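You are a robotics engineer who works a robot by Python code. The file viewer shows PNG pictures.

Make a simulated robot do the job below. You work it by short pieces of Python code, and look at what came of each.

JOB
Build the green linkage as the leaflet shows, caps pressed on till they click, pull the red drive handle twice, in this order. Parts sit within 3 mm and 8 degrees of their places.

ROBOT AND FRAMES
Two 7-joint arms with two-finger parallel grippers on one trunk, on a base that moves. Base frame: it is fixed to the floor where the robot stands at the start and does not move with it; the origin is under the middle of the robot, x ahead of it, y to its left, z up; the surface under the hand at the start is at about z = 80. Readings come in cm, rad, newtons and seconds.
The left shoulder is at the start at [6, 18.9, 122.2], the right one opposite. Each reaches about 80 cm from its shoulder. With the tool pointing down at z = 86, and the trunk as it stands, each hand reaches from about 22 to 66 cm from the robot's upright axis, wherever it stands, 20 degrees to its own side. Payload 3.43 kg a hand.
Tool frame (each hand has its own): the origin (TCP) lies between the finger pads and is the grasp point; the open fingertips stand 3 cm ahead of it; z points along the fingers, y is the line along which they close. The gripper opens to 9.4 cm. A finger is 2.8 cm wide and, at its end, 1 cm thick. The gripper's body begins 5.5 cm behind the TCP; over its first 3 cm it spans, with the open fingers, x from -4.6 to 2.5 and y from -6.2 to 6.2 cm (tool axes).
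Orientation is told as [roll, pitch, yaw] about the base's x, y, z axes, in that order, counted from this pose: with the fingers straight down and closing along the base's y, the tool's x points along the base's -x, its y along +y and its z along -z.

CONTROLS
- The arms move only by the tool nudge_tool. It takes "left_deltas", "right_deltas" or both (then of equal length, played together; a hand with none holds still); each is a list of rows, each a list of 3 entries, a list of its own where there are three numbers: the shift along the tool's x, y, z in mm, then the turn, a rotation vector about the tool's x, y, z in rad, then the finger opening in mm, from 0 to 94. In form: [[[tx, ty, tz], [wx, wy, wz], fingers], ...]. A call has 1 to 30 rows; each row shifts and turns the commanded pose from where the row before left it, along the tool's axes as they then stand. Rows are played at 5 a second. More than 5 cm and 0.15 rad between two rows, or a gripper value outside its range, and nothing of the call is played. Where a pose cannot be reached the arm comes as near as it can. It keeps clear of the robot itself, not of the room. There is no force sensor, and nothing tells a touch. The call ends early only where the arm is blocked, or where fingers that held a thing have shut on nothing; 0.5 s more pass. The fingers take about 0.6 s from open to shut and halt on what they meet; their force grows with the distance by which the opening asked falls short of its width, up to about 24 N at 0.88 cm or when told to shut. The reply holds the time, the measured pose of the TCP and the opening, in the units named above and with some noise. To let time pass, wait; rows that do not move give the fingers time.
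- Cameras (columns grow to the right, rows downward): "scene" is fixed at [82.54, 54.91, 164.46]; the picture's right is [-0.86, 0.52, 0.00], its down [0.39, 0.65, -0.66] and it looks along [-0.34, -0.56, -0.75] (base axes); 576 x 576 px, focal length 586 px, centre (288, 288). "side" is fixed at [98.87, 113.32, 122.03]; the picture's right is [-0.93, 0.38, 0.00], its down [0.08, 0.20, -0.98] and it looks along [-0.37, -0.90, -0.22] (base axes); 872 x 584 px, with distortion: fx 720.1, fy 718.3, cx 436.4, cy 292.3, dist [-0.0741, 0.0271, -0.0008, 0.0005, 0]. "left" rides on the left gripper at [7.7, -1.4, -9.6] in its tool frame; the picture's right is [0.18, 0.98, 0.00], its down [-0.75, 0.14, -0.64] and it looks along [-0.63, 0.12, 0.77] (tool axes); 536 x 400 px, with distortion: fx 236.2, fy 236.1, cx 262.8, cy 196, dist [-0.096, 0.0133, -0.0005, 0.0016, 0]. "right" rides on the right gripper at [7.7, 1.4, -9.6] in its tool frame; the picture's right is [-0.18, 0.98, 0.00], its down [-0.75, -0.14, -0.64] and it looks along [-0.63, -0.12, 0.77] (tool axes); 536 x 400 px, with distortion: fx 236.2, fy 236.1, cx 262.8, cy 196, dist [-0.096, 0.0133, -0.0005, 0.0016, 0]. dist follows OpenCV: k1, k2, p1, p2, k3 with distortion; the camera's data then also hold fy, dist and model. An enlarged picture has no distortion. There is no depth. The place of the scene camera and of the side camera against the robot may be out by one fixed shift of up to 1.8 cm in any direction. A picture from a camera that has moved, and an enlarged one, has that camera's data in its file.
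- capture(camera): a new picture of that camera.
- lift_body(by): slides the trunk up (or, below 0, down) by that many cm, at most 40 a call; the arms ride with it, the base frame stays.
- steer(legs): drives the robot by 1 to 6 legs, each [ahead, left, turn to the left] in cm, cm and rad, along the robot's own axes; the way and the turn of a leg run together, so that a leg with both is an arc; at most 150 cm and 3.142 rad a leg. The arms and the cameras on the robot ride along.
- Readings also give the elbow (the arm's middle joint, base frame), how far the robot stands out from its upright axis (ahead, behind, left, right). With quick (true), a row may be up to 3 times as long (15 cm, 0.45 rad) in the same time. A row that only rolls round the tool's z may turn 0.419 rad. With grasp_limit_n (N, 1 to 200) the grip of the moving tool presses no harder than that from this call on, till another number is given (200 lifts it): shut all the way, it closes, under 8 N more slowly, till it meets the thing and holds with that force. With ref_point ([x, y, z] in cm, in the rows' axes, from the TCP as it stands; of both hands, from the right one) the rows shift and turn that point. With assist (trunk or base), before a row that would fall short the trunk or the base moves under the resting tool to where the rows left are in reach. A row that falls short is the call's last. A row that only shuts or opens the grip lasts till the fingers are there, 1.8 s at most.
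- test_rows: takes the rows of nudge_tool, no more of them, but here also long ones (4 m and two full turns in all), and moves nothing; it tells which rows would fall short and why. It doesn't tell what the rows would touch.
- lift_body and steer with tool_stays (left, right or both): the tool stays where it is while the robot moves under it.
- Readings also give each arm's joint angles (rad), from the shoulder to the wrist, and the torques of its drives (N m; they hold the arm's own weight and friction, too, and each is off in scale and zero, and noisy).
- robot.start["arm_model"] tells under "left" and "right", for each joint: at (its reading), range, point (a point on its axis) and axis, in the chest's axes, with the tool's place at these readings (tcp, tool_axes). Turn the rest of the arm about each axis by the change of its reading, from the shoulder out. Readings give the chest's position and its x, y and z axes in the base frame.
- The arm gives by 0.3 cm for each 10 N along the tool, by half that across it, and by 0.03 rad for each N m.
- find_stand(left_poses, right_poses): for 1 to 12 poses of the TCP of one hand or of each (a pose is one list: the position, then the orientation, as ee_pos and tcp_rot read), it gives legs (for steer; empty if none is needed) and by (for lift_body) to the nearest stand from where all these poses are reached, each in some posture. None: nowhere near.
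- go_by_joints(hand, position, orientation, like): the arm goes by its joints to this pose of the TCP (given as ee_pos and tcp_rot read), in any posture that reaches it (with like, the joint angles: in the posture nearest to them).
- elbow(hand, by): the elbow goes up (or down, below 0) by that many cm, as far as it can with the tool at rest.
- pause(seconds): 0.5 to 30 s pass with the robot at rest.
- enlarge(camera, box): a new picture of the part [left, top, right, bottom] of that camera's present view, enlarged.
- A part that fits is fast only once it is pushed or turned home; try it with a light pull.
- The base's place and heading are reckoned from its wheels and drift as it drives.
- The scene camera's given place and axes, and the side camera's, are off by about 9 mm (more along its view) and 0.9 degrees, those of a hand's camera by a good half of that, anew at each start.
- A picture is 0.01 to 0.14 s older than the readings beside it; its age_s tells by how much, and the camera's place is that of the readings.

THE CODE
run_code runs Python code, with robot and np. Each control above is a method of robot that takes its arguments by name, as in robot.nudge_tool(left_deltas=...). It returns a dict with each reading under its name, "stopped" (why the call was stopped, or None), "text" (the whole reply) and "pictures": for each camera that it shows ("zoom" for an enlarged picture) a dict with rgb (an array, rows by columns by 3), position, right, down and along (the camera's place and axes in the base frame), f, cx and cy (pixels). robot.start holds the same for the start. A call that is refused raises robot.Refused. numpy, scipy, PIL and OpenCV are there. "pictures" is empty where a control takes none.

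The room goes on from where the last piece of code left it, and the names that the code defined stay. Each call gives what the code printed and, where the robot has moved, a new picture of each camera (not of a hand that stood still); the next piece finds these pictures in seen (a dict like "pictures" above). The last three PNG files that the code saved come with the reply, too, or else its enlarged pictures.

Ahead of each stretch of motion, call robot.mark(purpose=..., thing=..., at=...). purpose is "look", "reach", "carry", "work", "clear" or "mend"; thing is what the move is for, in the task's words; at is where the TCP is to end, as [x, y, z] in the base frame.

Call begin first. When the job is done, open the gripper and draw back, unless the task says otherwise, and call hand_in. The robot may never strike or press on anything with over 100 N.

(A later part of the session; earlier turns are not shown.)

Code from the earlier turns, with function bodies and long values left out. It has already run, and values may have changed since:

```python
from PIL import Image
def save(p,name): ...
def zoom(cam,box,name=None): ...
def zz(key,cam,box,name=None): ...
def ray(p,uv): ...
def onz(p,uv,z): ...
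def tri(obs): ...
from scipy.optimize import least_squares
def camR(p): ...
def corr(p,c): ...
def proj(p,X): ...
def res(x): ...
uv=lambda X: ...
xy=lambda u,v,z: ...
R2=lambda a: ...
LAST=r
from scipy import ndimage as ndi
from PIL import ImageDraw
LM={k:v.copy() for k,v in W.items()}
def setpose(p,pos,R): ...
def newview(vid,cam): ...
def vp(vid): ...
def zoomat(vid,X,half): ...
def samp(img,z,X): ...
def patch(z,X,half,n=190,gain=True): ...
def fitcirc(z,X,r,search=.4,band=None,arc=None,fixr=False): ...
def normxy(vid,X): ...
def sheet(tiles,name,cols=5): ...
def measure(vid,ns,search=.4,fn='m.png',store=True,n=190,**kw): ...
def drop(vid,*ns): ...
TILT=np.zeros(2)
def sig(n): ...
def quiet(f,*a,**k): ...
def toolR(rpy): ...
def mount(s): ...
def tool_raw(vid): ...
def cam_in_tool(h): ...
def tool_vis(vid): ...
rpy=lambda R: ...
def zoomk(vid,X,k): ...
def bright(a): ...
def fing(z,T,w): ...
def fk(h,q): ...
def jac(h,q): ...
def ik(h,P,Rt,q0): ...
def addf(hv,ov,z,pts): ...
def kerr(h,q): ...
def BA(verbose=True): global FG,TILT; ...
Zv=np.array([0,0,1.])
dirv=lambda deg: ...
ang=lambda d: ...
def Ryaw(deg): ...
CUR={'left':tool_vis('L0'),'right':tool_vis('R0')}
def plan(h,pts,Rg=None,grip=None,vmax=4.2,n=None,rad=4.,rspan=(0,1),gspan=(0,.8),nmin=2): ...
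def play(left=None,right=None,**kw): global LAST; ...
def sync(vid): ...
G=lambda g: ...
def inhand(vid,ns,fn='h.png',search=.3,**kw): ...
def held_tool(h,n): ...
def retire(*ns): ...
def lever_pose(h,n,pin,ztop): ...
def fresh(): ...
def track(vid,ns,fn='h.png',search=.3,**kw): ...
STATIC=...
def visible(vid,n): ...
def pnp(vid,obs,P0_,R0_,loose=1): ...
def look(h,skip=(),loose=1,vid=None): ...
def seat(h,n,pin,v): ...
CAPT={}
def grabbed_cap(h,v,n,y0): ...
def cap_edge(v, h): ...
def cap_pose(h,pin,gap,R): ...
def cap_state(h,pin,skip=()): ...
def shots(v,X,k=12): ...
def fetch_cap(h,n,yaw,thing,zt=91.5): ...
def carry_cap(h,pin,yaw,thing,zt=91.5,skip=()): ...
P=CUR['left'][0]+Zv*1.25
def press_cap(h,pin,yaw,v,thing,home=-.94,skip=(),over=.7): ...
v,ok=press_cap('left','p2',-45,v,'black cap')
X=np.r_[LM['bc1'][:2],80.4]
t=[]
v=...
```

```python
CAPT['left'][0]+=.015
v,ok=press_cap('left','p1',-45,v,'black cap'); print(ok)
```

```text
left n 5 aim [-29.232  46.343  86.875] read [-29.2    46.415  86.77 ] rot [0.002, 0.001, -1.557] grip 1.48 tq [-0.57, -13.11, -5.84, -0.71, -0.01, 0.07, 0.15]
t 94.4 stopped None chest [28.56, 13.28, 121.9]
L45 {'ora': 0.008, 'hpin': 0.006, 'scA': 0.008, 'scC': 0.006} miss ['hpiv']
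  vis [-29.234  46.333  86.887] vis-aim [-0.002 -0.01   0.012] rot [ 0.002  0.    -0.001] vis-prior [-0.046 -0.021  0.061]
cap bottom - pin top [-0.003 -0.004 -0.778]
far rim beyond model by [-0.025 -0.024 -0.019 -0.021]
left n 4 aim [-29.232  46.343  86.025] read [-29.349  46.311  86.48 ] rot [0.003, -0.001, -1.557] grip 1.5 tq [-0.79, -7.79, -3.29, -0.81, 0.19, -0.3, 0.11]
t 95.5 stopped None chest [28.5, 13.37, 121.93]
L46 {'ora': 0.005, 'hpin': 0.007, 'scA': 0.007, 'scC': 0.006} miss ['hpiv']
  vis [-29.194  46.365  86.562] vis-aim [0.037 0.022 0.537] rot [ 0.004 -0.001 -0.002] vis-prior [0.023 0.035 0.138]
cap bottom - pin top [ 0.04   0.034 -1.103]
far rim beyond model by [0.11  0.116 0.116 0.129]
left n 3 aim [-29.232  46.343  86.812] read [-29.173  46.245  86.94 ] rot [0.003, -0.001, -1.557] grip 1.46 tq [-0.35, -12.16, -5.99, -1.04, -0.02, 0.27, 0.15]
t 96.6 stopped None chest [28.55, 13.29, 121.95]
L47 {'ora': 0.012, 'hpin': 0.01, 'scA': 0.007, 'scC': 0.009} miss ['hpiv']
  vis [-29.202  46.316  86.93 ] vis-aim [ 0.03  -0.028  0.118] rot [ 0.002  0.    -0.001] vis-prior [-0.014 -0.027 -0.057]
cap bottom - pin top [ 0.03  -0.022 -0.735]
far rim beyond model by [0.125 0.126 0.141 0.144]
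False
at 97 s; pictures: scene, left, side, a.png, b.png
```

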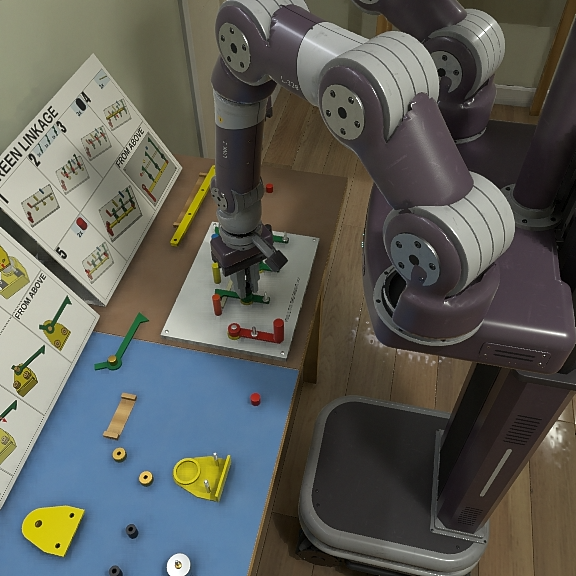

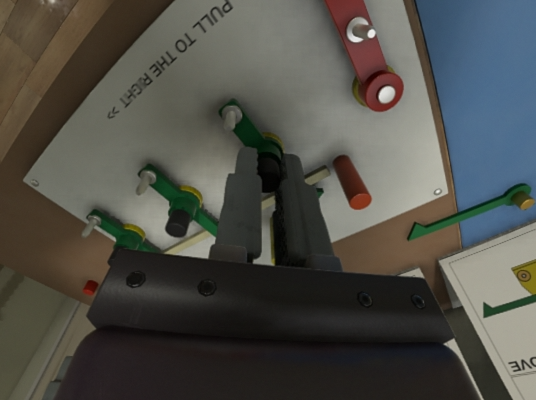

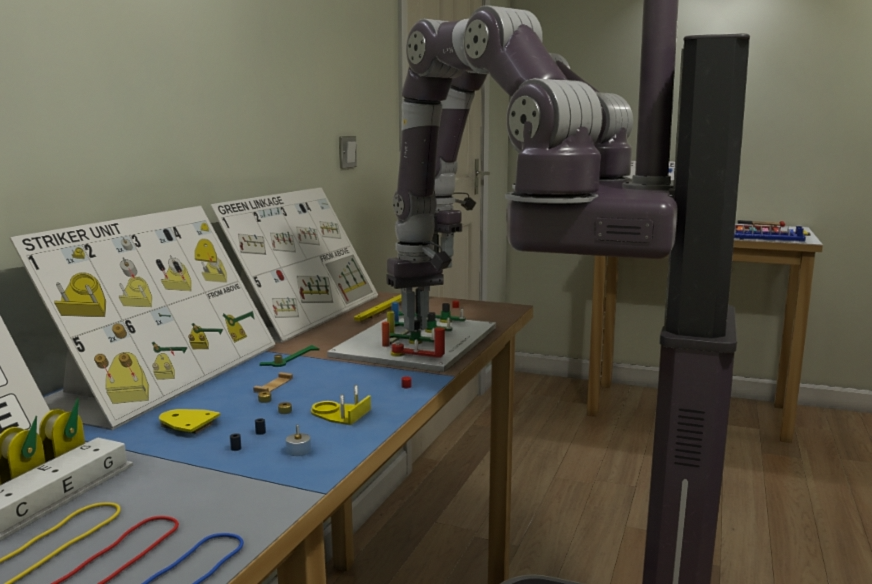

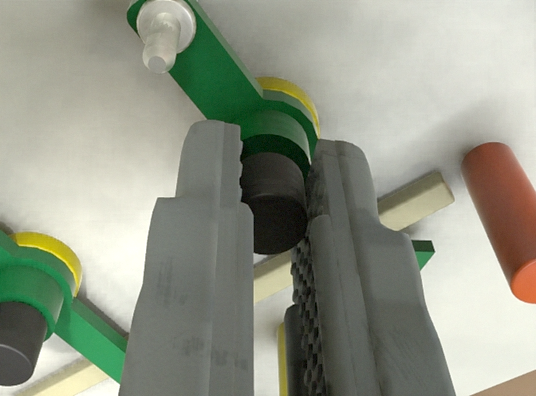

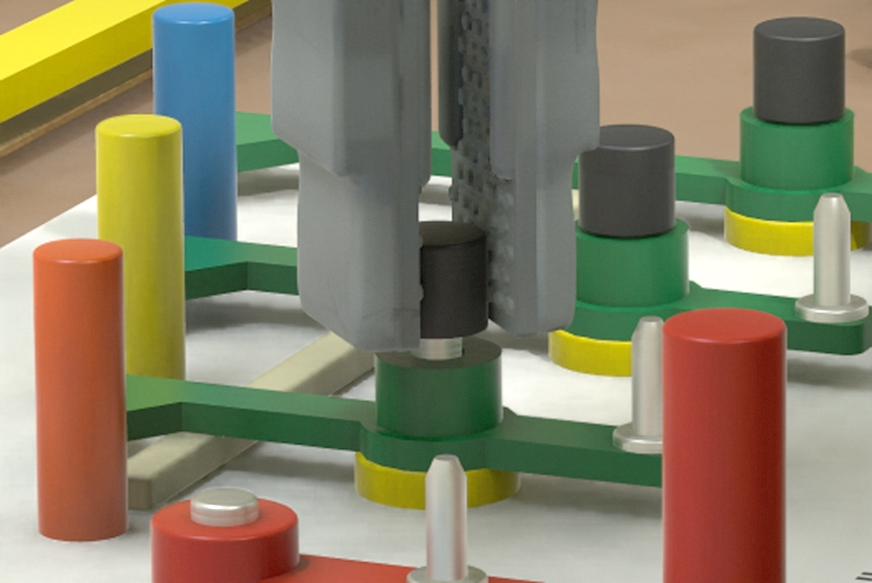

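```python
CAPT['left'][2]-=.18
P=cap_pose('left','p1',.5,Ryaw(-45)); P=np.r_[CUR['left'][0][:2],P[2]]
robot.mark(purpose='work',thing='black cap',at=P.tolist())
play(plan('left',[P],n=3)); v,d=cap_state('left','p1')
save(bright(zoomk('sd',LM['p1'],12)['rgb']),'c.png')
v,ok=press_cap('left','p1',-45,v,'black cap',home=-.96,over=.8); print(ok)
```

```text
left n 3 aim [-29.232  46.343  87.985] read [-29.342  46.374  88.   ] rot [0.002, 0.001, -1.557] grip 1.46 tq [-0.41, -12.16, -6.18, -1.15, -0.02, 0.2, 0.15]
t 97.4 stopped None chest [28.56, 13.27, 121.94]
L48 {'ora': 0.011, 'hpin': 0.008, 'scA': 0.008, 'scC': 0.008} miss ['hpiv']
  vis [-29.213  46.388  88.053] vis-aim [0.019 0.045 0.069] rot [ 0.001  0.    -0.   ] vis-prior [-0.085  0.016 -0.011]
cap bottom - pin top [0.018 0.05  0.569]
far rim beyond model by [-0.015 -0.014 -0.024 -0.006]
left n 5 aim [-29.232  46.343  86.675] read [-29.279  46.253  86.63 ] rot [0.003, -0.001, -1.557] grip 1.46 tq [0.19, -12.53, -4.9, 0.32, 0.03, 0.49, 0.12]
t 99.3 stopped None chest [28.6, 13.26, 121.89]
L49 {'ora': 0.008, 'hpin': 0.009, 'scA': 0.007, 'scC': 0.005} miss ['hpiv']
  vis [-29.239  46.331  86.69 ] vis-aim [-0.007 -0.012  0.016] rot [ 0.002 -0.    -0.001] vis-prior [ 0.006  0.019 -0.102]
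cap bottom - pin top [-0.005 -0.005 -0.794]
far rim beyond model by [-0.015 -0.024 -0.024 -0.006]
left n 4 aim [-29.232  46.343  85.725] read [-29.308  46.268  86.48 ] rot [0.0, -0.003, -1.559] grip 1.46 tq [0.44, -3.77, -0.8, 0.8, -0.04, 0.27, 0.16]
t 100.3 stopped None chest [28.46, 13.33, 121.87]
L50 {'ora': 0.01, 'hpin': 0.009, 'scA': 0.006, 'scC': 0.002} miss ['hpiv']
  vis [-29.205  46.352  86.445] vis-aim [0.026 0.009 0.72 ] rot [ 0.004 -0.004 -0.002] vis-prior [-0.056  0.059 -0.033]
cap bottom - pin top [ 0.038  0.021 -1.04 ]
far rim beyond model by [0.07  0.071 0.086 0.089]
left n 3 aim [-29.232  46.343  86.695] read [-29.293  46.282  86.69 ] rot [0.001, -0.002, -1.559] grip 1.46 tq [0.37, -11.31, -4.63, 0.47, -0.1, 0.87, 0.13]
t 101.3 stopped None chest [28.46, 13.13, 121.95]
L51 {'ora': 0.007, 'hpin': 0.009, 'scA': 0.008, 'scC': 0.004} miss ['hpiv']
  vis [-29.28   46.343  86.684] vis-aim [-0.048 -0.    -0.011] rot [ 0.005 -0.004 -0.001] vis-prior [-0.022  0.061  0.012]
cap bottom - pin top [-0.036  0.014 -0.8  ]
far rim beyond model by [0.07  0.071 0.086 0.074]
False
at 101 s; pictures: scene, side, c.png, a.png, b.png
```

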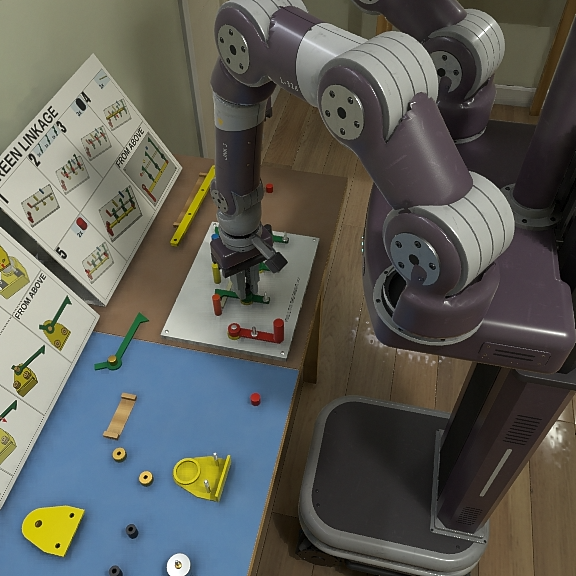

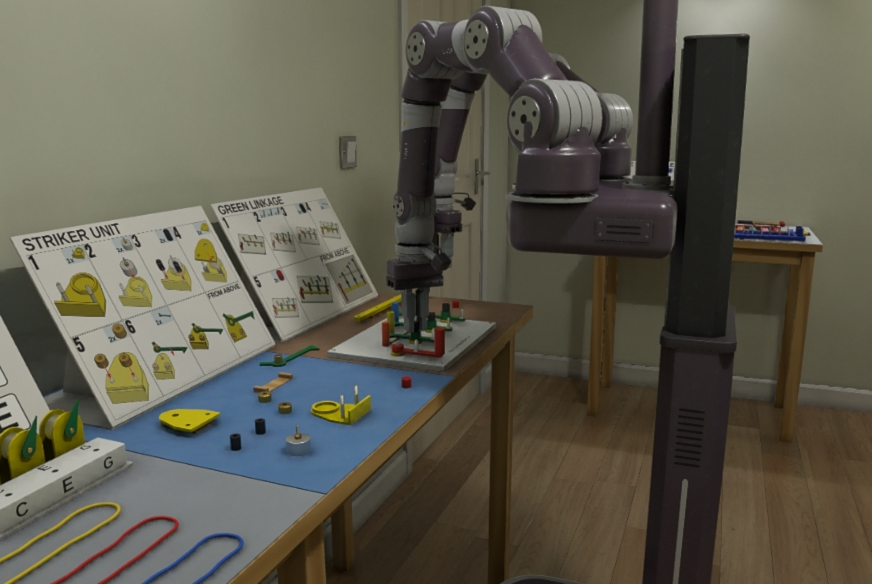

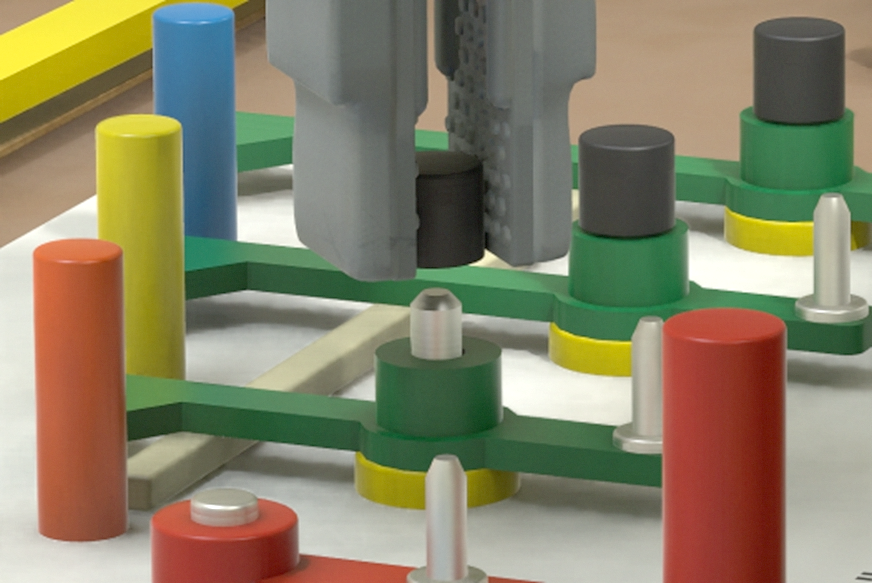

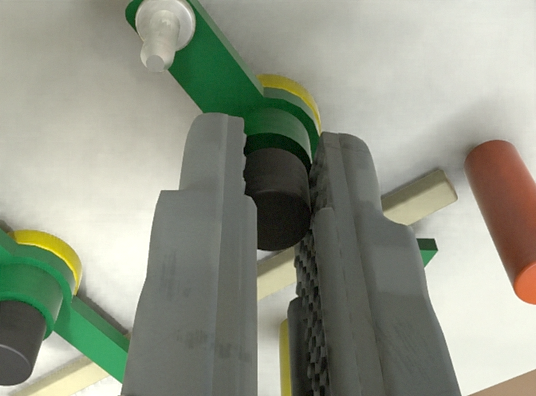

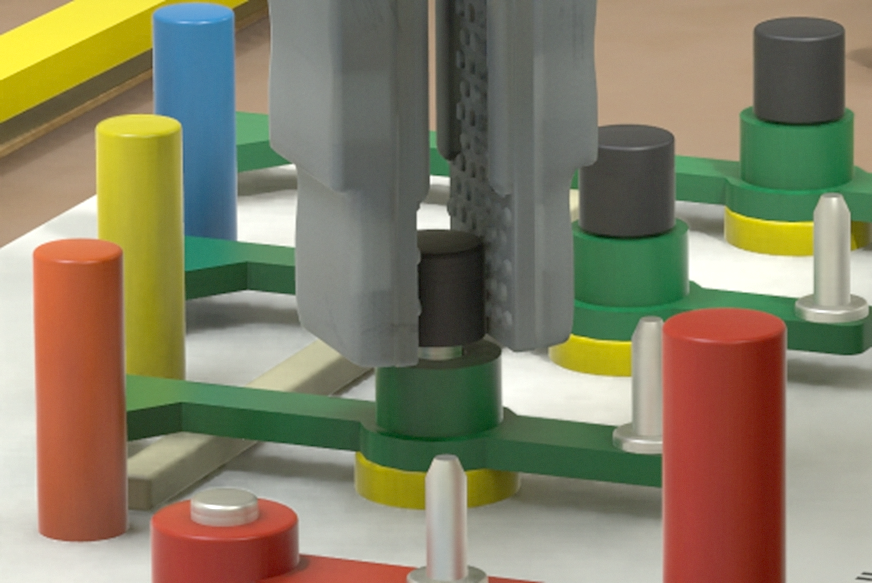

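```python
CAPT['left'][2]-=.11; R=Ryaw(-45)
P=cap_pose('left','p1',.4,R)
robot.mark(purpose='mend',thing='black cap',at=cap_pose('left','p1',-.8,R).tolist())
play(plan('left',[P],R,n=3))
play(plan('left',[cap_pose('left','p1',-.8,R)],R,n=4)+G(24))
v=look('left',skip=['p1'])
save(bright(zoomk('sd',LM['p1'],12)['rgb']),'c.png')
top=np.r_[LM['p1'][:2],LM['p1'][2]-.96+1.5+3]
play(plan('left',[top+Zv*.6],R,n=3)+G(0))
v=look('left',skip=['p1']); shots(v,LM['p1']); print(uv(top))
```

```text
left n 3 aim [-29.232  46.343  87.775] read [-29.401  46.163  87.6  ] rot [0.003, 0.002, -1.558] grip 1.46 tq [-0.73, -12.15, -6.22, -1.3, 0.11, 0.17, 0.09]
t 102.2 stopped None chest [28.49, 13.38, 121.95]
left n 5 aim [-29.232  46.343  86.575] read [-29.513  46.235  86.59 ] rot [0.001, 0.0, -1.558] grip 2.35 tq [-0.71, -12.73, -6.14, -1.14, -0.02, 0.19, 0.14]
t 103.5 stopped None chest [28.49, 13.36, 121.95]
L52 {'ora': 0.008, 'hpin': 0.008, 'scA': 0.01, 'scC': 0.004} miss ['hpiv']
  vis [-29.387  46.285  86.557] vis-aim [-0.156 -0.059 -0.018] rot [ 0.002 -0.001 -0.   ] vis-prior [-0.043  0.036  0.111]
left n 4 aim [-29.225  46.35   88.55 ] read [-29.364  46.297  88.66 ] rot [0.001, 0.002, -1.558] grip 0.02 tq [-0.29, -12.34, -6.06, -1.21, 0.07, 0.13, 0.1]
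t 104.9 stopped None chest [28.48, 13.35, 121.95]
L53 {'ora': 0.009, 'hpin': 0.009, 'scA': 0.007, 'scC': 0.01} miss ['hpiv', 'brass']
  vis [-29.354  46.271  88.589] vis-aim [-0.129 -0.079  0.039] rot [ 0.001  0.    -0.001] vis-prior [ 0.019 -0.018 -0.001]
[-29.225  46.35   87.95 ]
at 105 s; pictures: scene, left, side, c.png, a.png, b.png
```

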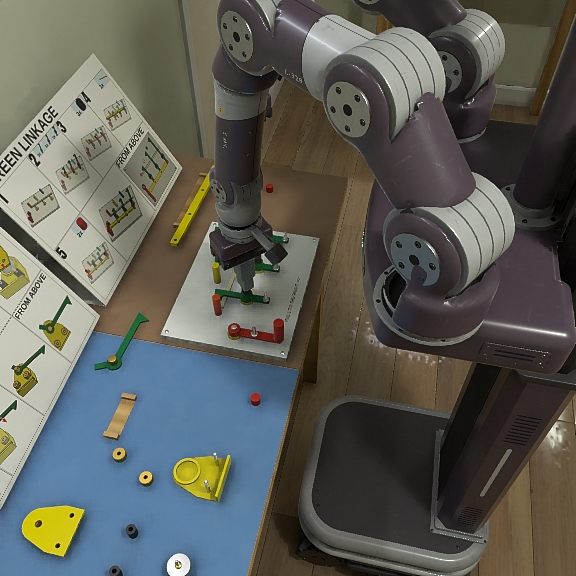

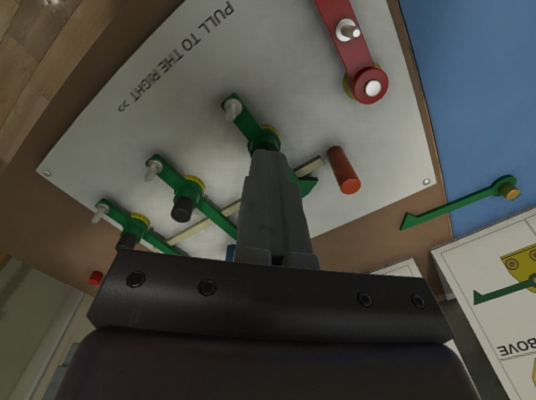

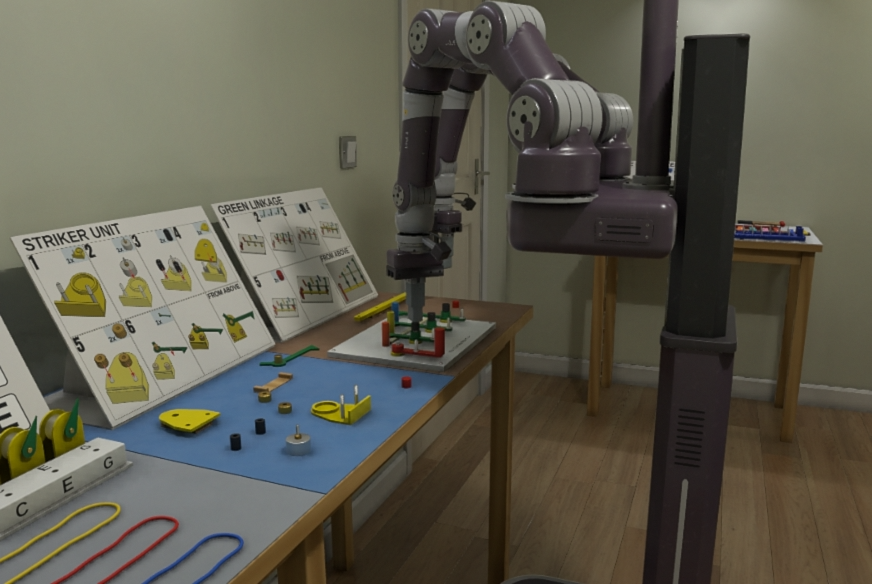

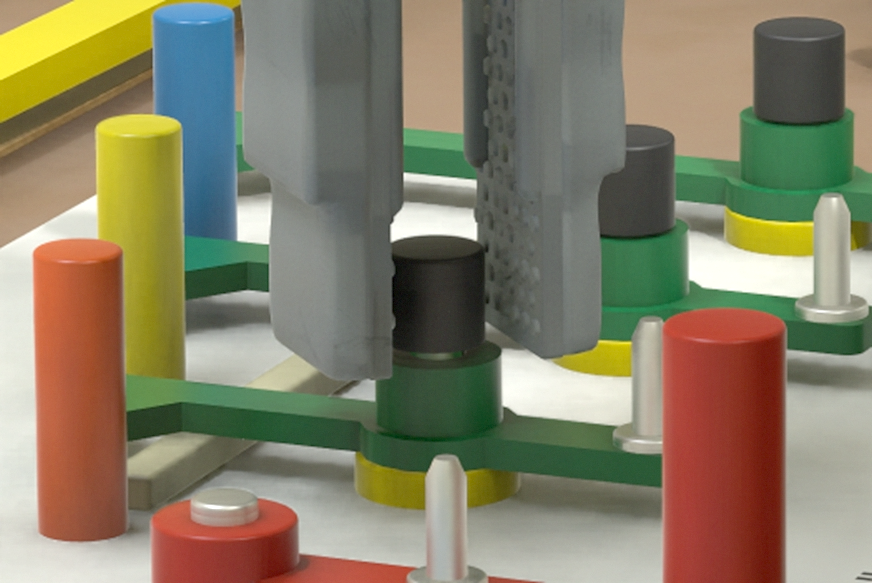

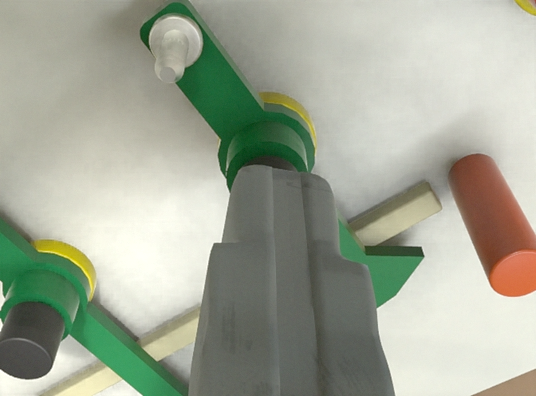

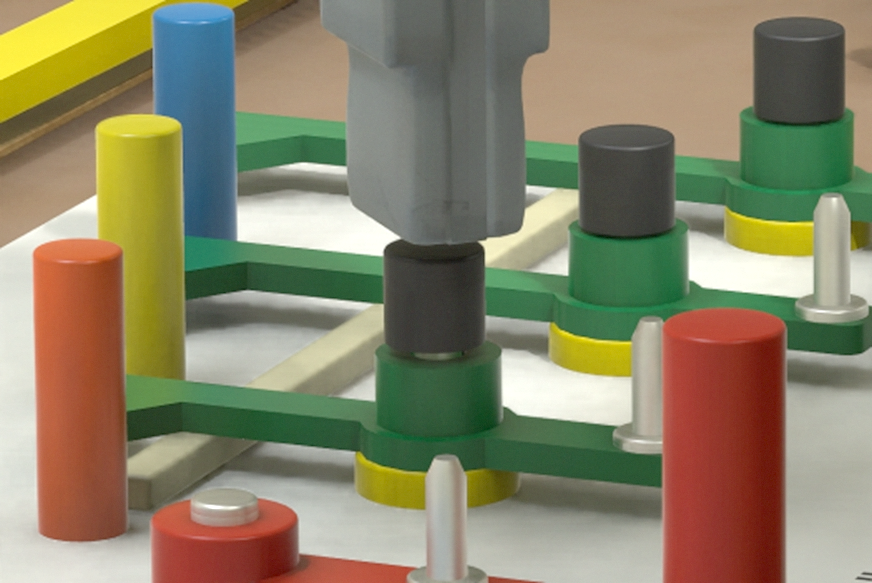

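```python
sync(v)
robot.mark(purpose='work',thing='black cap',at=top.tolist())
play(plan('left',[top+Zv*.3,top-Zv*.85],R,n=6,rad=.1))
v=look('left',skip=['p1']); shots(v,LM['p1'])
```

```text
left n 6 aim [-29.225  46.35   87.1  ] read [-29.286  46.331  88.04 ] rot [0.005, 0.002, -1.558] grip 0.02 tq [-1.1, -3.27, -1.43, -0.96, 0.03, -0.8, 0.13]
t 106.3 stopped None chest [28.34, 13.4, 121.94]
L54 {'ora': 0.013, 'hpin': 0.009, 'scA': 0.005, 'scC': 0.009} miss ['hpiv']
  vis [-29.184  46.335  88.013] vis-aim [ 0.041 -0.015  0.912] rot [ 0.003  0.002 -0.   ] vis-prior [-0.081  0.103 -0.075]
at 106 s; pictures: scene, left, side, a.png, b.png
```

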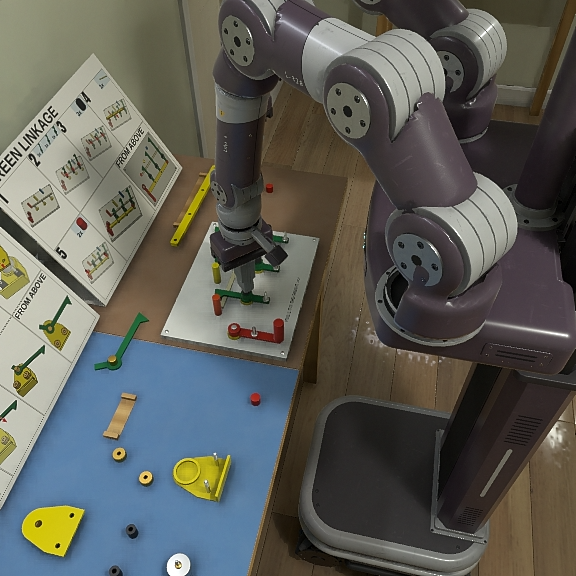

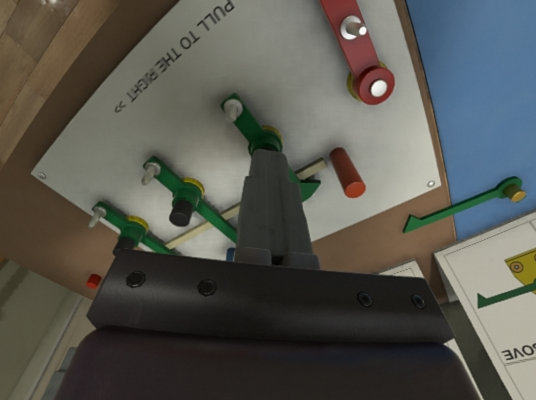

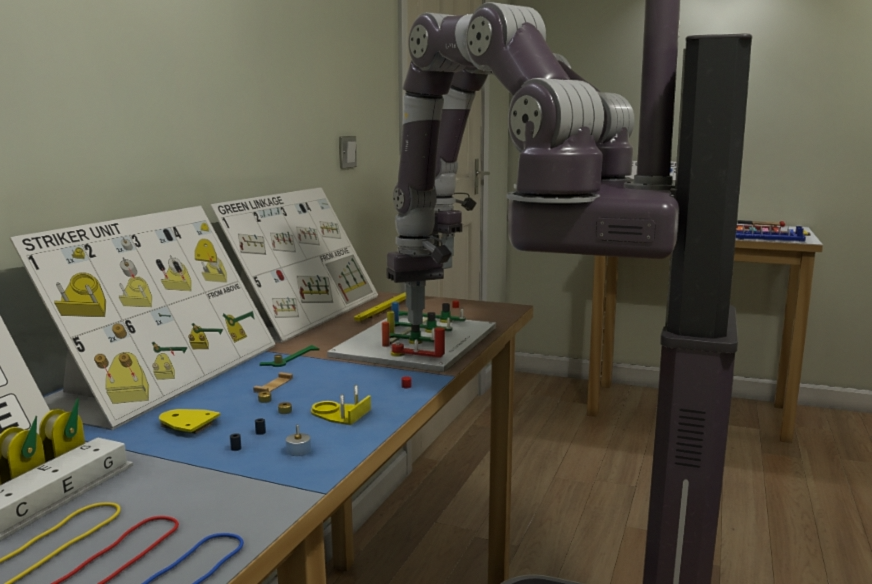

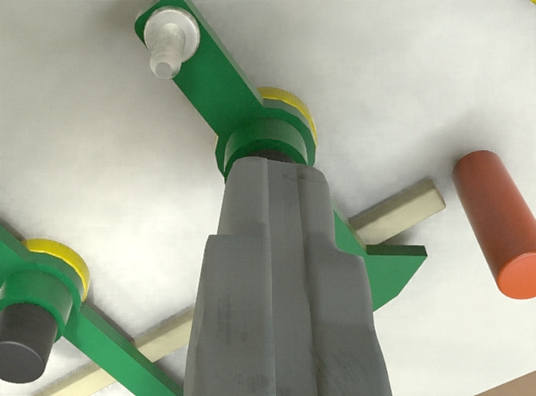

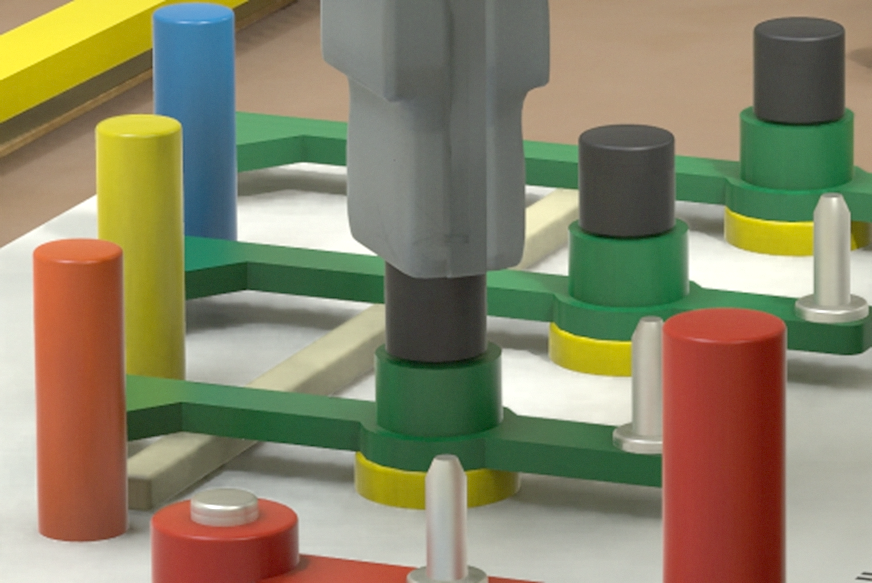

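```python
def pull_test(h,pin,top,R,thing,skip=()):
    g=top-Zv*1.1
    robot.mark(purpose='work',thing=thing,at=g.tolist())
    play(**{h:plan(h,[top+Zv*.4],R,n=3)+G(27)})
    play(**{h:plan(h,[g],R,n=3)+G(0)})
    v=look(h,skip=[pin]+list(skip)); z0=tool_vis(v)[0][2]
    play(**{h:plan(h,[CUR[h][0]+Zv*.32],n=2)})
    v=look(h,skip=[pin]+list(skip)); dz=tool_vis(v)[0][2]-z0; print('rise',dz); shots(v,LM[pin]); return v,dz<.08
v,ok=pull_test('left','p1',top,R,'black cap'); print(ok)
```

```text
left n 4 aim [-29.225  46.35   88.35 ] read [-29.25  46.38  88.21] rot [-0.001, 0.007, -1.559] grip 2.68 tq [-0.33, -12.26, -5.96, -1.22, 0.11, 0.12, 0.08]
t 107.4 stopped None chest [28.34, 13.28, 121.81]
left n 4 aim [-29.225  46.35   86.85 ] read [-29.222  46.337  86.72 ] rot [-0.005, 0.0, -1.56] grip 1.49 tq [-0.46, -12.56, -5.72, -0.78, 0.0, 0.23, 0.17]
t 108.8 stopped None chest [28.37, 13.27, 121.82]
L55 {'ora': 0.011, 'hpin': 0.01, 'scA': 0.008, 'scC': 0.002} miss ['hpiv']
  vis [-29.193  46.377  86.835] vis-aim [ 0.032  0.027 -0.015] rot [-0.002 -0.005 -0.001] vis-prior [-0.063  0.075  0.006]
left n 2 aim [-29.225  46.35   87.17 ] read [-29.215  46.344  86.72 ] rot [-0.003, 0.002, -1.56] grip 1.49 tq [-0.78, -15.55, -6.79, -0.56, 0.18, 0.38, 0.08]
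t 109.4 stopped None chest [28.58, 13.15, 121.94]
L56 {'ora': 0.008, 'hpin': 0.007, 'scA': 0.006, 'scC': 0.004} miss ['hpiv']
  vis [-29.189  46.382  86.834] vis-aim [ 0.036  0.032 -0.337] rot [-0.001 -0.004 -0.001] vis-prior [-0.059  0.074  0.009]
rise -0.0015178624700240562
True
at 109 s; pictures: scene, left, side, a.png, b.png
```

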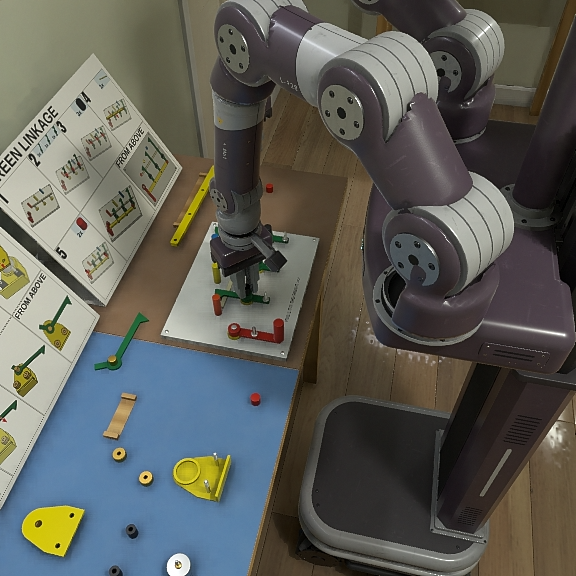

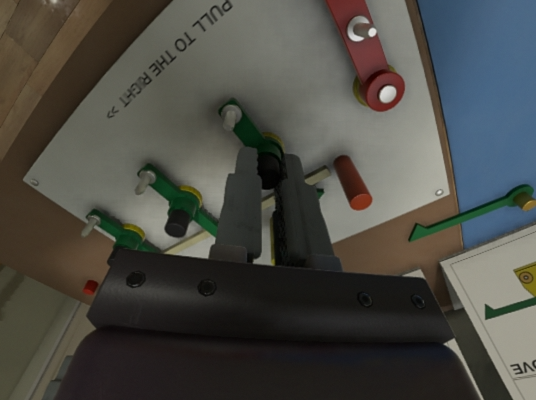

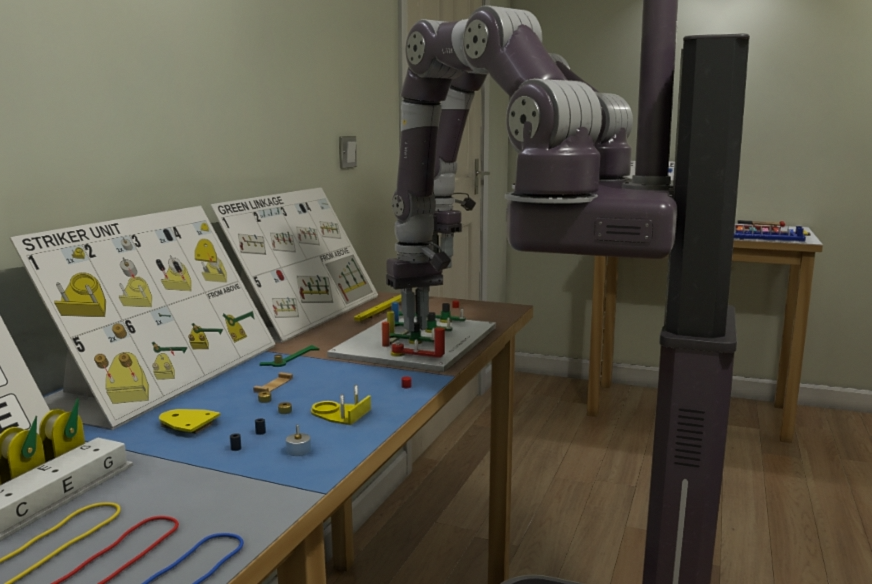

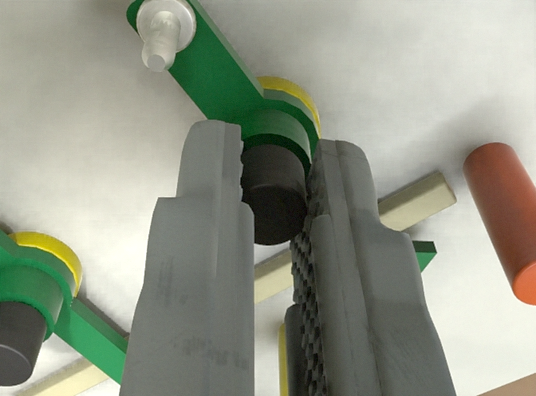

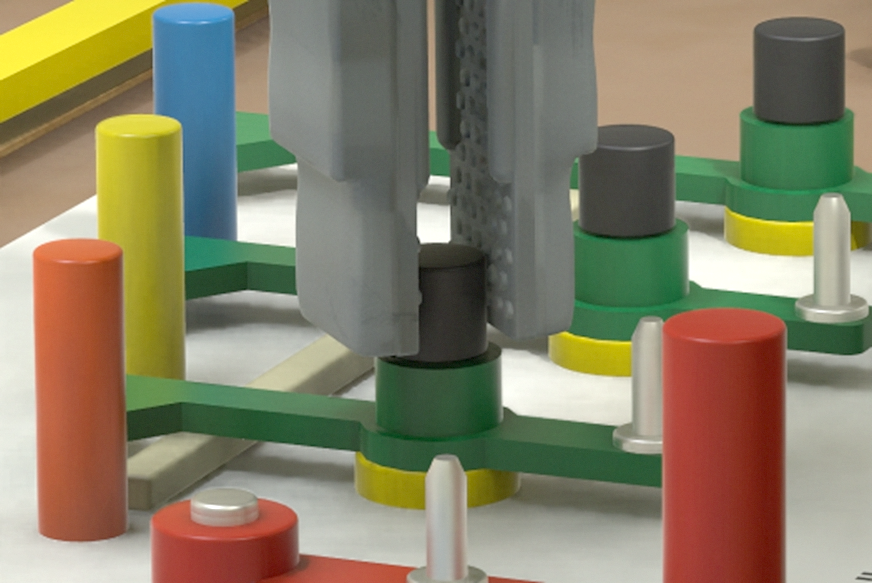

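```python
robot.mark(purpose='clear',thing='black cap',at=CUR['left'][0].tolist())
play(G(30)); STATIC.remove('p1')
vA=look('left')
oA=measure(vA,['hpin','Spin','Mpin','Lpin'],.15,'m.png',store=False)
for n in oA: print(n,uv(oA[n][0]))
v=fetch_cap('left','rc2',-45,'red cap',zt=92)
fresh(); oS=measure('sc',['hpin','Spin','Mpin','Lpin'],.15,'n.png',store=False)
for n in oS: print(n,uv(oS[n][0]))
```

```text
left n 1 aim [-29.225  46.35   87.17 ] read [-29.279  46.324  87.02 ] rot [-0.003, 0.002, -1.56] grip 3.0 tq [-0.34, -12.95, -5.99, -0.9, 0.11, 0.11, 0.08]
t 110.0 stopped None chest [28.54, 13.2, 121.96]
L57 {'ora': 0.013, 'hpin': 0.01, 'scA': 0.007, 'scC': 0.008} miss ['hpiv']
  vis [-29.159  46.35   87.062] vis-aim [ 0.066  0.    -0.109] rot [-0.003 -0.002 -0.001] vis-prior [-0.06   0.025 -0.053]
L57 hpin d_uv [-0.01  -0.002] r 0.169 e 0.000
L57 Spin d_uv [-0.034 -0.036] r 0.172 e 0.003
L57 Mpin d_uv [-0.043 -0.056] r 0.165 e 0.001
L57 Lpin d_uv [0.031 0.013] r 0.167 e 0.004
hpin [-37.233  42.746  84.321]
Spin [-29.201  42.716  84.338]
Mpin [-21.231  42.717  84.338]
Lpin [-13.194  42.798  84.321]
left n 10 aim [-48.811  39.528  85.763] read [-48.85   39.459  85.65 ] rot [-0.005, 0.002, -1.56] grip 3.0 tq [-0.86, -9.76, -3.98, 1.13, 0.12, 0.07, 0.08]
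t 112.4 stopped None chest [28.57, 13.33, 122.05]
L58 {'rc2': 0.002, 'nut1': 0.002, 'nut2': 0.003, 'scD': 0.004} miss []
  vis [-48.875  39.547  85.784] vis-aim [-0.064  0.02   0.022] rot [-0.003 -0.004 -0.   ] vis-prior [ 0.018 -0.002 -0.043]
left n 5 aim [-48.811  39.528  83.343] read [-48.803  39.31   83.28 ] rot [0.002, 0.0, -1.558] grip 1.5 tq [-0.42, -9.69, -3.94, 1.15, 0.07, 0.13, 0.11]
t 114.1 stopped None chest [28.57, 13.32, 122.05]
L59 {'nut1': 0.001, 'scD': 0.003} miss []
  vis [-48.828  39.487  83.263] vis-aim [-0.017 -0.04  -0.079] rot [ 0.002 -0.    -0.   ] vis-prior [-0.075 -0.078 -0.019]
cap in tool before closing [-0.038  0.015  1.801]
far rim beyond model by [-0.01  -0.009 -0.004 -0.006]
sc hpin d_uv [-0.146  0.21 ] r 0.208 e 0.010
sc Spin d_uv [-0.211  0.064] r 0.121 e 0.007
sc Mpin d_uv [-0.04  -0.056] r 0.170 e 0.007
sc Lpin d_uv [0.009 0.01 ] r 0.172 e 0.011
hpin [-37.37   42.958  84.321]
Spin [-29.379  42.816  84.338]
Mpin [-21.228  42.717  84.338]
Lpin [-13.216  42.796  84.321]
at 114 s; pictures: scene, left, side, m.png, a.png, n.png
```

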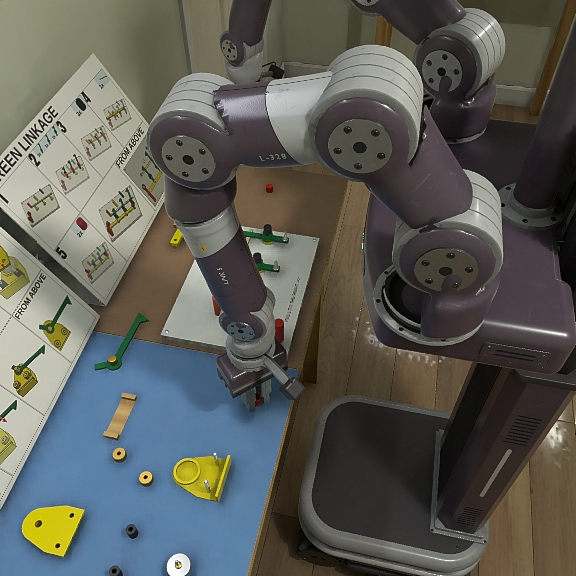

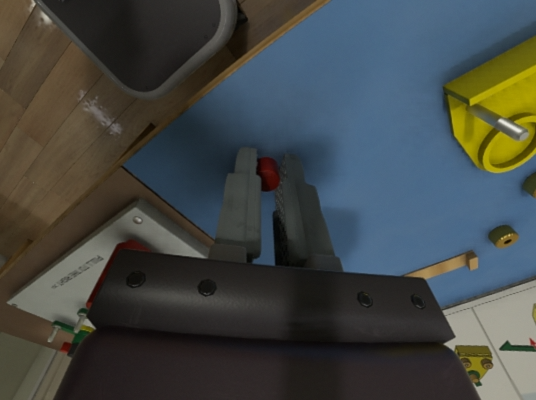

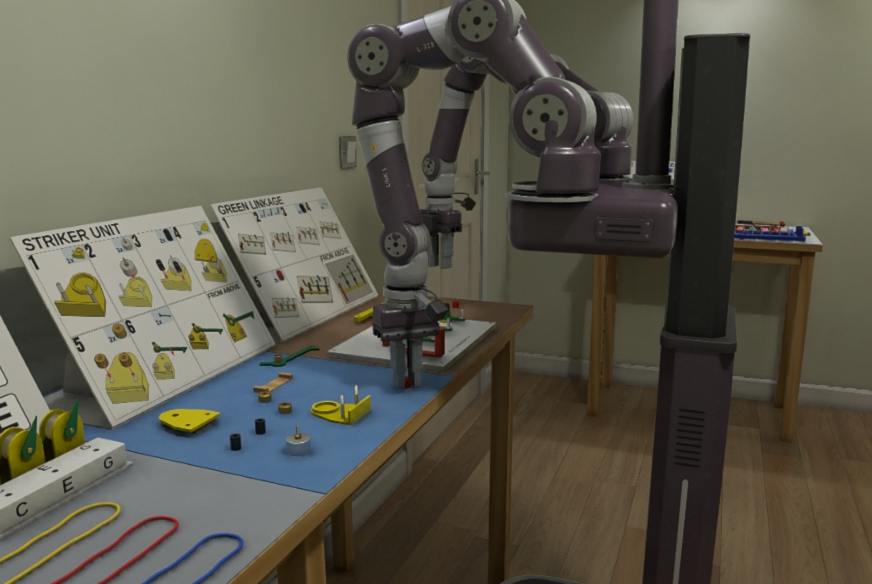

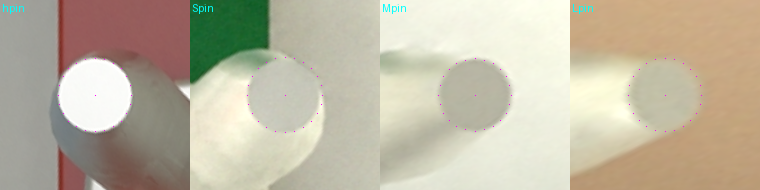

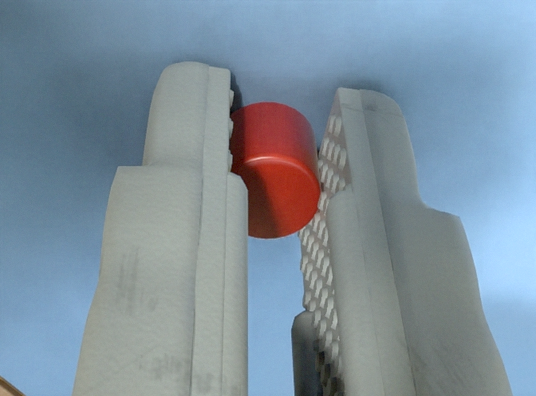

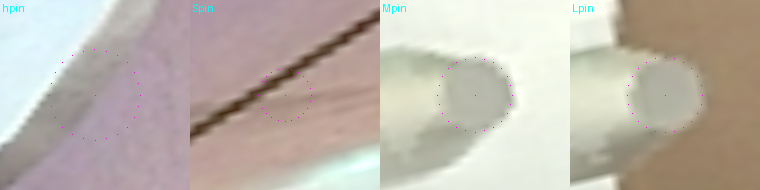

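```python
for n in('Spin','Mpin','Lpin'): LM[n]=oA[n][0].copy()
LM['Lpin']=(oA['Lpin'][0]+oS['Lpin'][0])/2
bc=sum(LM['bh%d'%i] for i in range(4))/4; ab=ang(LM['bh3']-LM['bh0'])+90; print(uv(bc),ab)
v=look('right'); sync(v)
g=bc+Zv*1.85
rows=plan('right',[g+Zv*6,g+Zv*2.5],Ryaw(ab),36,rad=3)
t=robot.test_rows(right_deltas=rows)['text']; print(t)
if t.startswith('every row'):
    robot.mark(purpose='reach',thing='yellow bar',at=g.tolist())
    play(right=rows); v=look('right'); sync(v)
    play(right=plan('right',[g],Ryaw(ab),n=4)+G(0),grasp_limit_n=200)
    v=look('right',skip=['bh0','bh1','bh2','bh3']); o=inhand(v,['bh1','bh2'],'a.png',search=.2)
    save(bright(zoomk(v,bc,1.8)['rgb']),'b.png')
```

```text
[-5.58  64.122 81.74 ] 88.31153336041376
R60 {'rc1': 0.005, 'bh3': 0.002, 'scA': 0.006} miss []
  vis [ 5.284 54.925 91.926] vis-aim [ 0.284 -0.075 -0.074] rot [-0.005  0.006 -0.008] vis-prior [ 0.155  0.066 -0.013]
every row is in reach
right n 6 aim [-5.58  64.122 86.09 ] read [-5.751 64.024 86.03 ] rot [-0.003, 0.006, 0.77] grip 3.62 tq [0.61, -16.91, -9.7, -3.54, 0.03, -0.09, -0.26]
t 115.8 stopped None chest [28.61, 13.33, 122.05]
R61 {'bh1': 0.001, 'bh2': 0.001} miss []
  vis [-5.629 64.094 86.095] vis-aim [-0.048 -0.029  0.004] rot [ 0.002 -0.007  0.002] vis-prior [ 0.122  0.06  -0.057]
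right n 5 aim [-5.58  64.122 83.59 ] read [-5.791 64.223 83.52 ] rot [0.001, -0.004, 0.77] grip 1.48 tq [0.29, -16.82, -10.28, -3.76, -0.01, 0.03, -0.19]
t 117.7 stopped None chest [28.78, 13.3, 122.12]
R62 {'scB': 0.004} miss []
  vis [-5.712 64.101 83.604] vis-aim [-0.132 -0.021  0.013] rot [-0.001  0.004  0.001] vis-prior [ 0.04   0.049 -0.062]
R62 bh1 d_uv [-0.167  0.053] r 0.293 e 0.004
R62 bh2 d_uv [-0.134 -0.018] r 0.355 e 0.000
bh1 in tool [-4.026 -0.082  1.884]
bh2 in tool [ 4.014 -0.008  1.844]
at 118 s; pictures: scene, right, side, a.png, b.png
```

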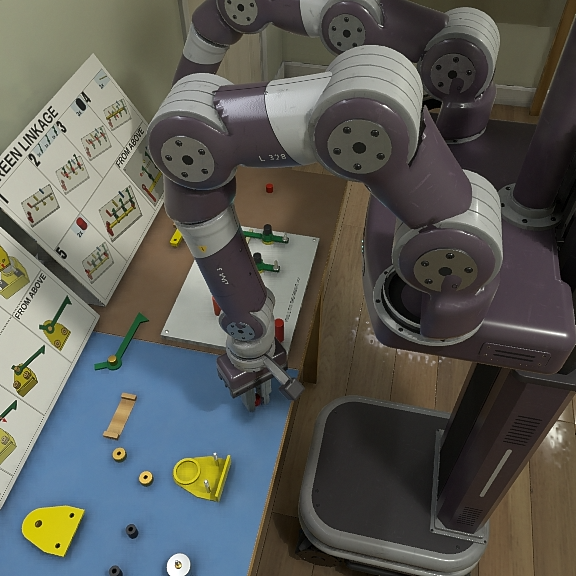

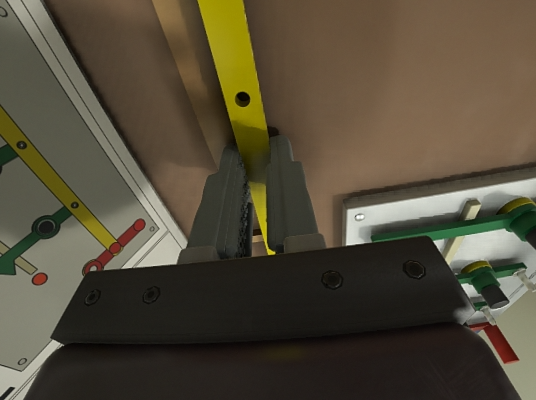

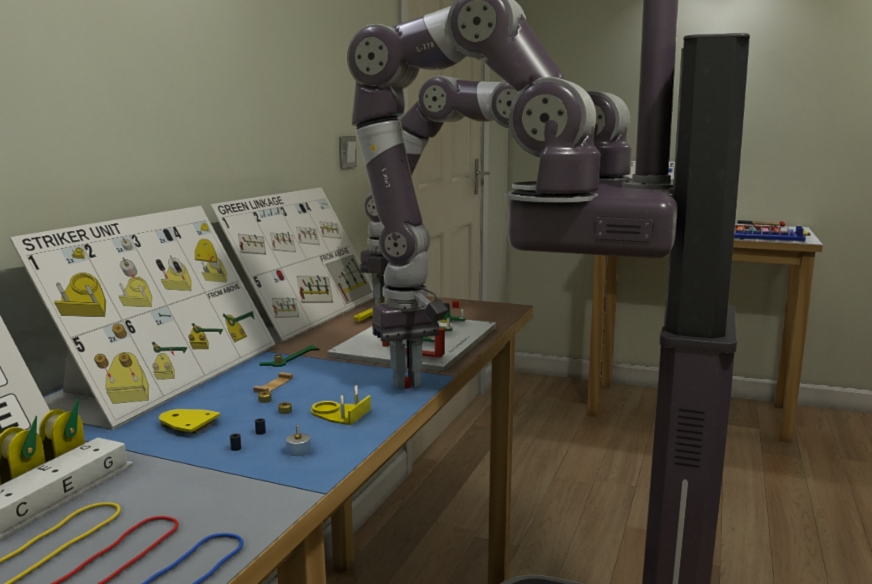

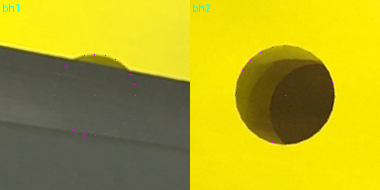

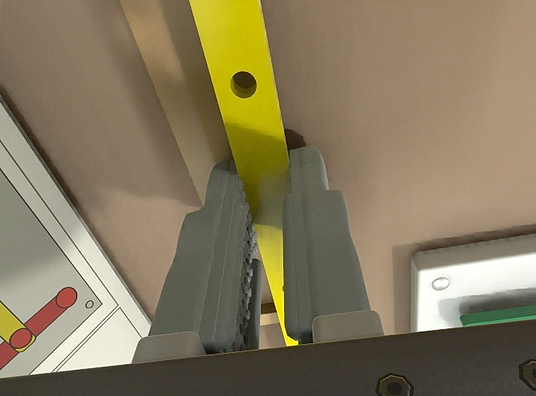

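```python
def bar_edges(v,h2,n_t):
    T=tool_vis(v); out={}
    for s,xs in((-1,np.r_[np.arange(-5.5,-2.4,.5),np.arange(1.5,7.3,.5)]),(1,np.arange(2.5,7.3,.5))):
        E=[]
        for x in xs:
            key=round(x/3); zt=h2[2]-(x-h2[0])*n_t[0]/n_t[2]
            if key not in out: z=zoomat(v,T[0]+T[1]@[key*3,0,zt],2.0); out[key]=(z,ndi.gaussian_filter(np.log(z['rgb'].astype(float)+12),(1,1,0)))
            z,img=out[key]; t=np.linspace(.62,.95,133); X=T[0]+np.c_[np.full(133,x),s*t,np.full(133,zt)]@T[1].T
            g=np.linalg.norm(ndi.gaussian_filter1d(samp(img,z,X),3,axis=0,order=1),axis=1); E.append((x,s*t[g.argmax()]))
        E=np.array(E); f=least_squares(lambda q:q[0]+q[1]*E[:,0]-E[:,1],[.78*s,0],loss='cauchy',f_scale=.01); print(s,f.x.round(4),np.abs(f.fun).max().round(3)); out[('e',s)]=f.x
    return out[('e',-1)],out[('e',1)]
T=tool_vis(v); h2=held_tool('right','bh2'); up=np.r_[-TILT,1]; n_t=T[1].T@up; print(h2,n_t)
e=bar_edges(v,h2,n_t)
for n in('bh0','bh1','bh2','bh3'): retire(n); STATIC.remove(n)
sync(v)
def bar_frame(h2,n_t,slope):
    zb=n_t/np.linalg.norm(n_t); xb=np.array([1,slope,0.]); xb-=zb*(xb@zb); xb/=np.linalg.norm(xb)
    return h2-4*xb,np.array([xb,np.cross(zb,xb),zb]).T
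BF=bar_frame(h2,n_t,e[0][1])
PINS=['hpin','Spin','Mpin','Lpin']
def bar_pose(ztop):
    Pn=np.array([LM[n] for n in PINS]); c=Pn.mean(0); d=np.array([-12,-4,4,12.])@(Pn-c); d-=up*(d@up); d/=np.linalg.norm(d)
    R=np.array([d,np.cross(up,d),up]).T@BF[1].T; u_,_,vt=np.linalg.svd(R); R=u_@vt
    return c+Zv*ztop-R@BF[0],R
def bar_state(v):
    T=tool_vis(v); D=np.array([uv(T[0]+T[1]@(BF[0]+x*BF[1][:,0])-LM[n]) for x,n in zip((-12,-4,4,12),PINS)]); print('hole top - pin top\n',D); return D
P,R=bar_pose(.9+.6); c=CUR['right'][0]; print(uv(P),rpy(R))
rows=plan('right',[np.r_[c[:2],91.3],np.r_[P[:2],91.3],P],R,vmax=2.4,rad=2.6,rspan=(.2,.8))
t=robot.test_rows(right_deltas=rows)['text']; print(t)
if t.startswith('every row') and abs(e[0][1])<.02:
    robot.mark(purpose='carry',thing='yellow bar',at=P.tolist())
    play(right=rows); v=look('right',skip=['hpin']); o=track(v,['bh2'],'c.png',search=.2); e=bar_edges(v,held_tool('right','bh2'),n_t); D=bar_state(v)
    save(bright(zoomk(v,LM['Mpin'],2)['rgb']),'a.png')
```

```text
[ 4.014 -0.008  1.844] [-0.005  0.001 -1.   ]
-1 [-0.82   0.001] 0.022
1 [0.845 0.001] 0.002
[-25.222  42.734  87.693] [ 0.001 -0.004  0.8  ]
every row is in reach
right n 23 aim [-25.222  42.734  87.693] read [-25.395  42.876  87.65 ] rot [0.004, -0.004, 0.8] grip 1.48 tq [0.81, -11.83, -6.65, -0.84, 0.03, -0.02, -0.26]
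t 123.0 stopped None chest [28.71, 13.36, 122.07]
R63 {'yel': 0.002} miss []
  vis [-25.385  42.868  87.744] vis-aim [-0.163  0.134  0.052] rot [-0.002  0.001 -0.001] vis-prior [0.117 0.098 0.005]
R63 bh2 d_uv [ 0.006 -0.005] r 0.362 e 0.002
bh2 in tool [ 4.02  -0.003  1.844]
-1 [-0.81  0.  ] 0.005
1 [0.741 0.018] 0.089
hole top - pin top
 [[-0.156  0.119  1.56 ]
 [-0.178  0.156  1.543]
 [-0.148  0.16   1.543]
 [-0.174  0.085  1.561]]
at 123 s; pictures: scene, right, side, c.png, a.png
```

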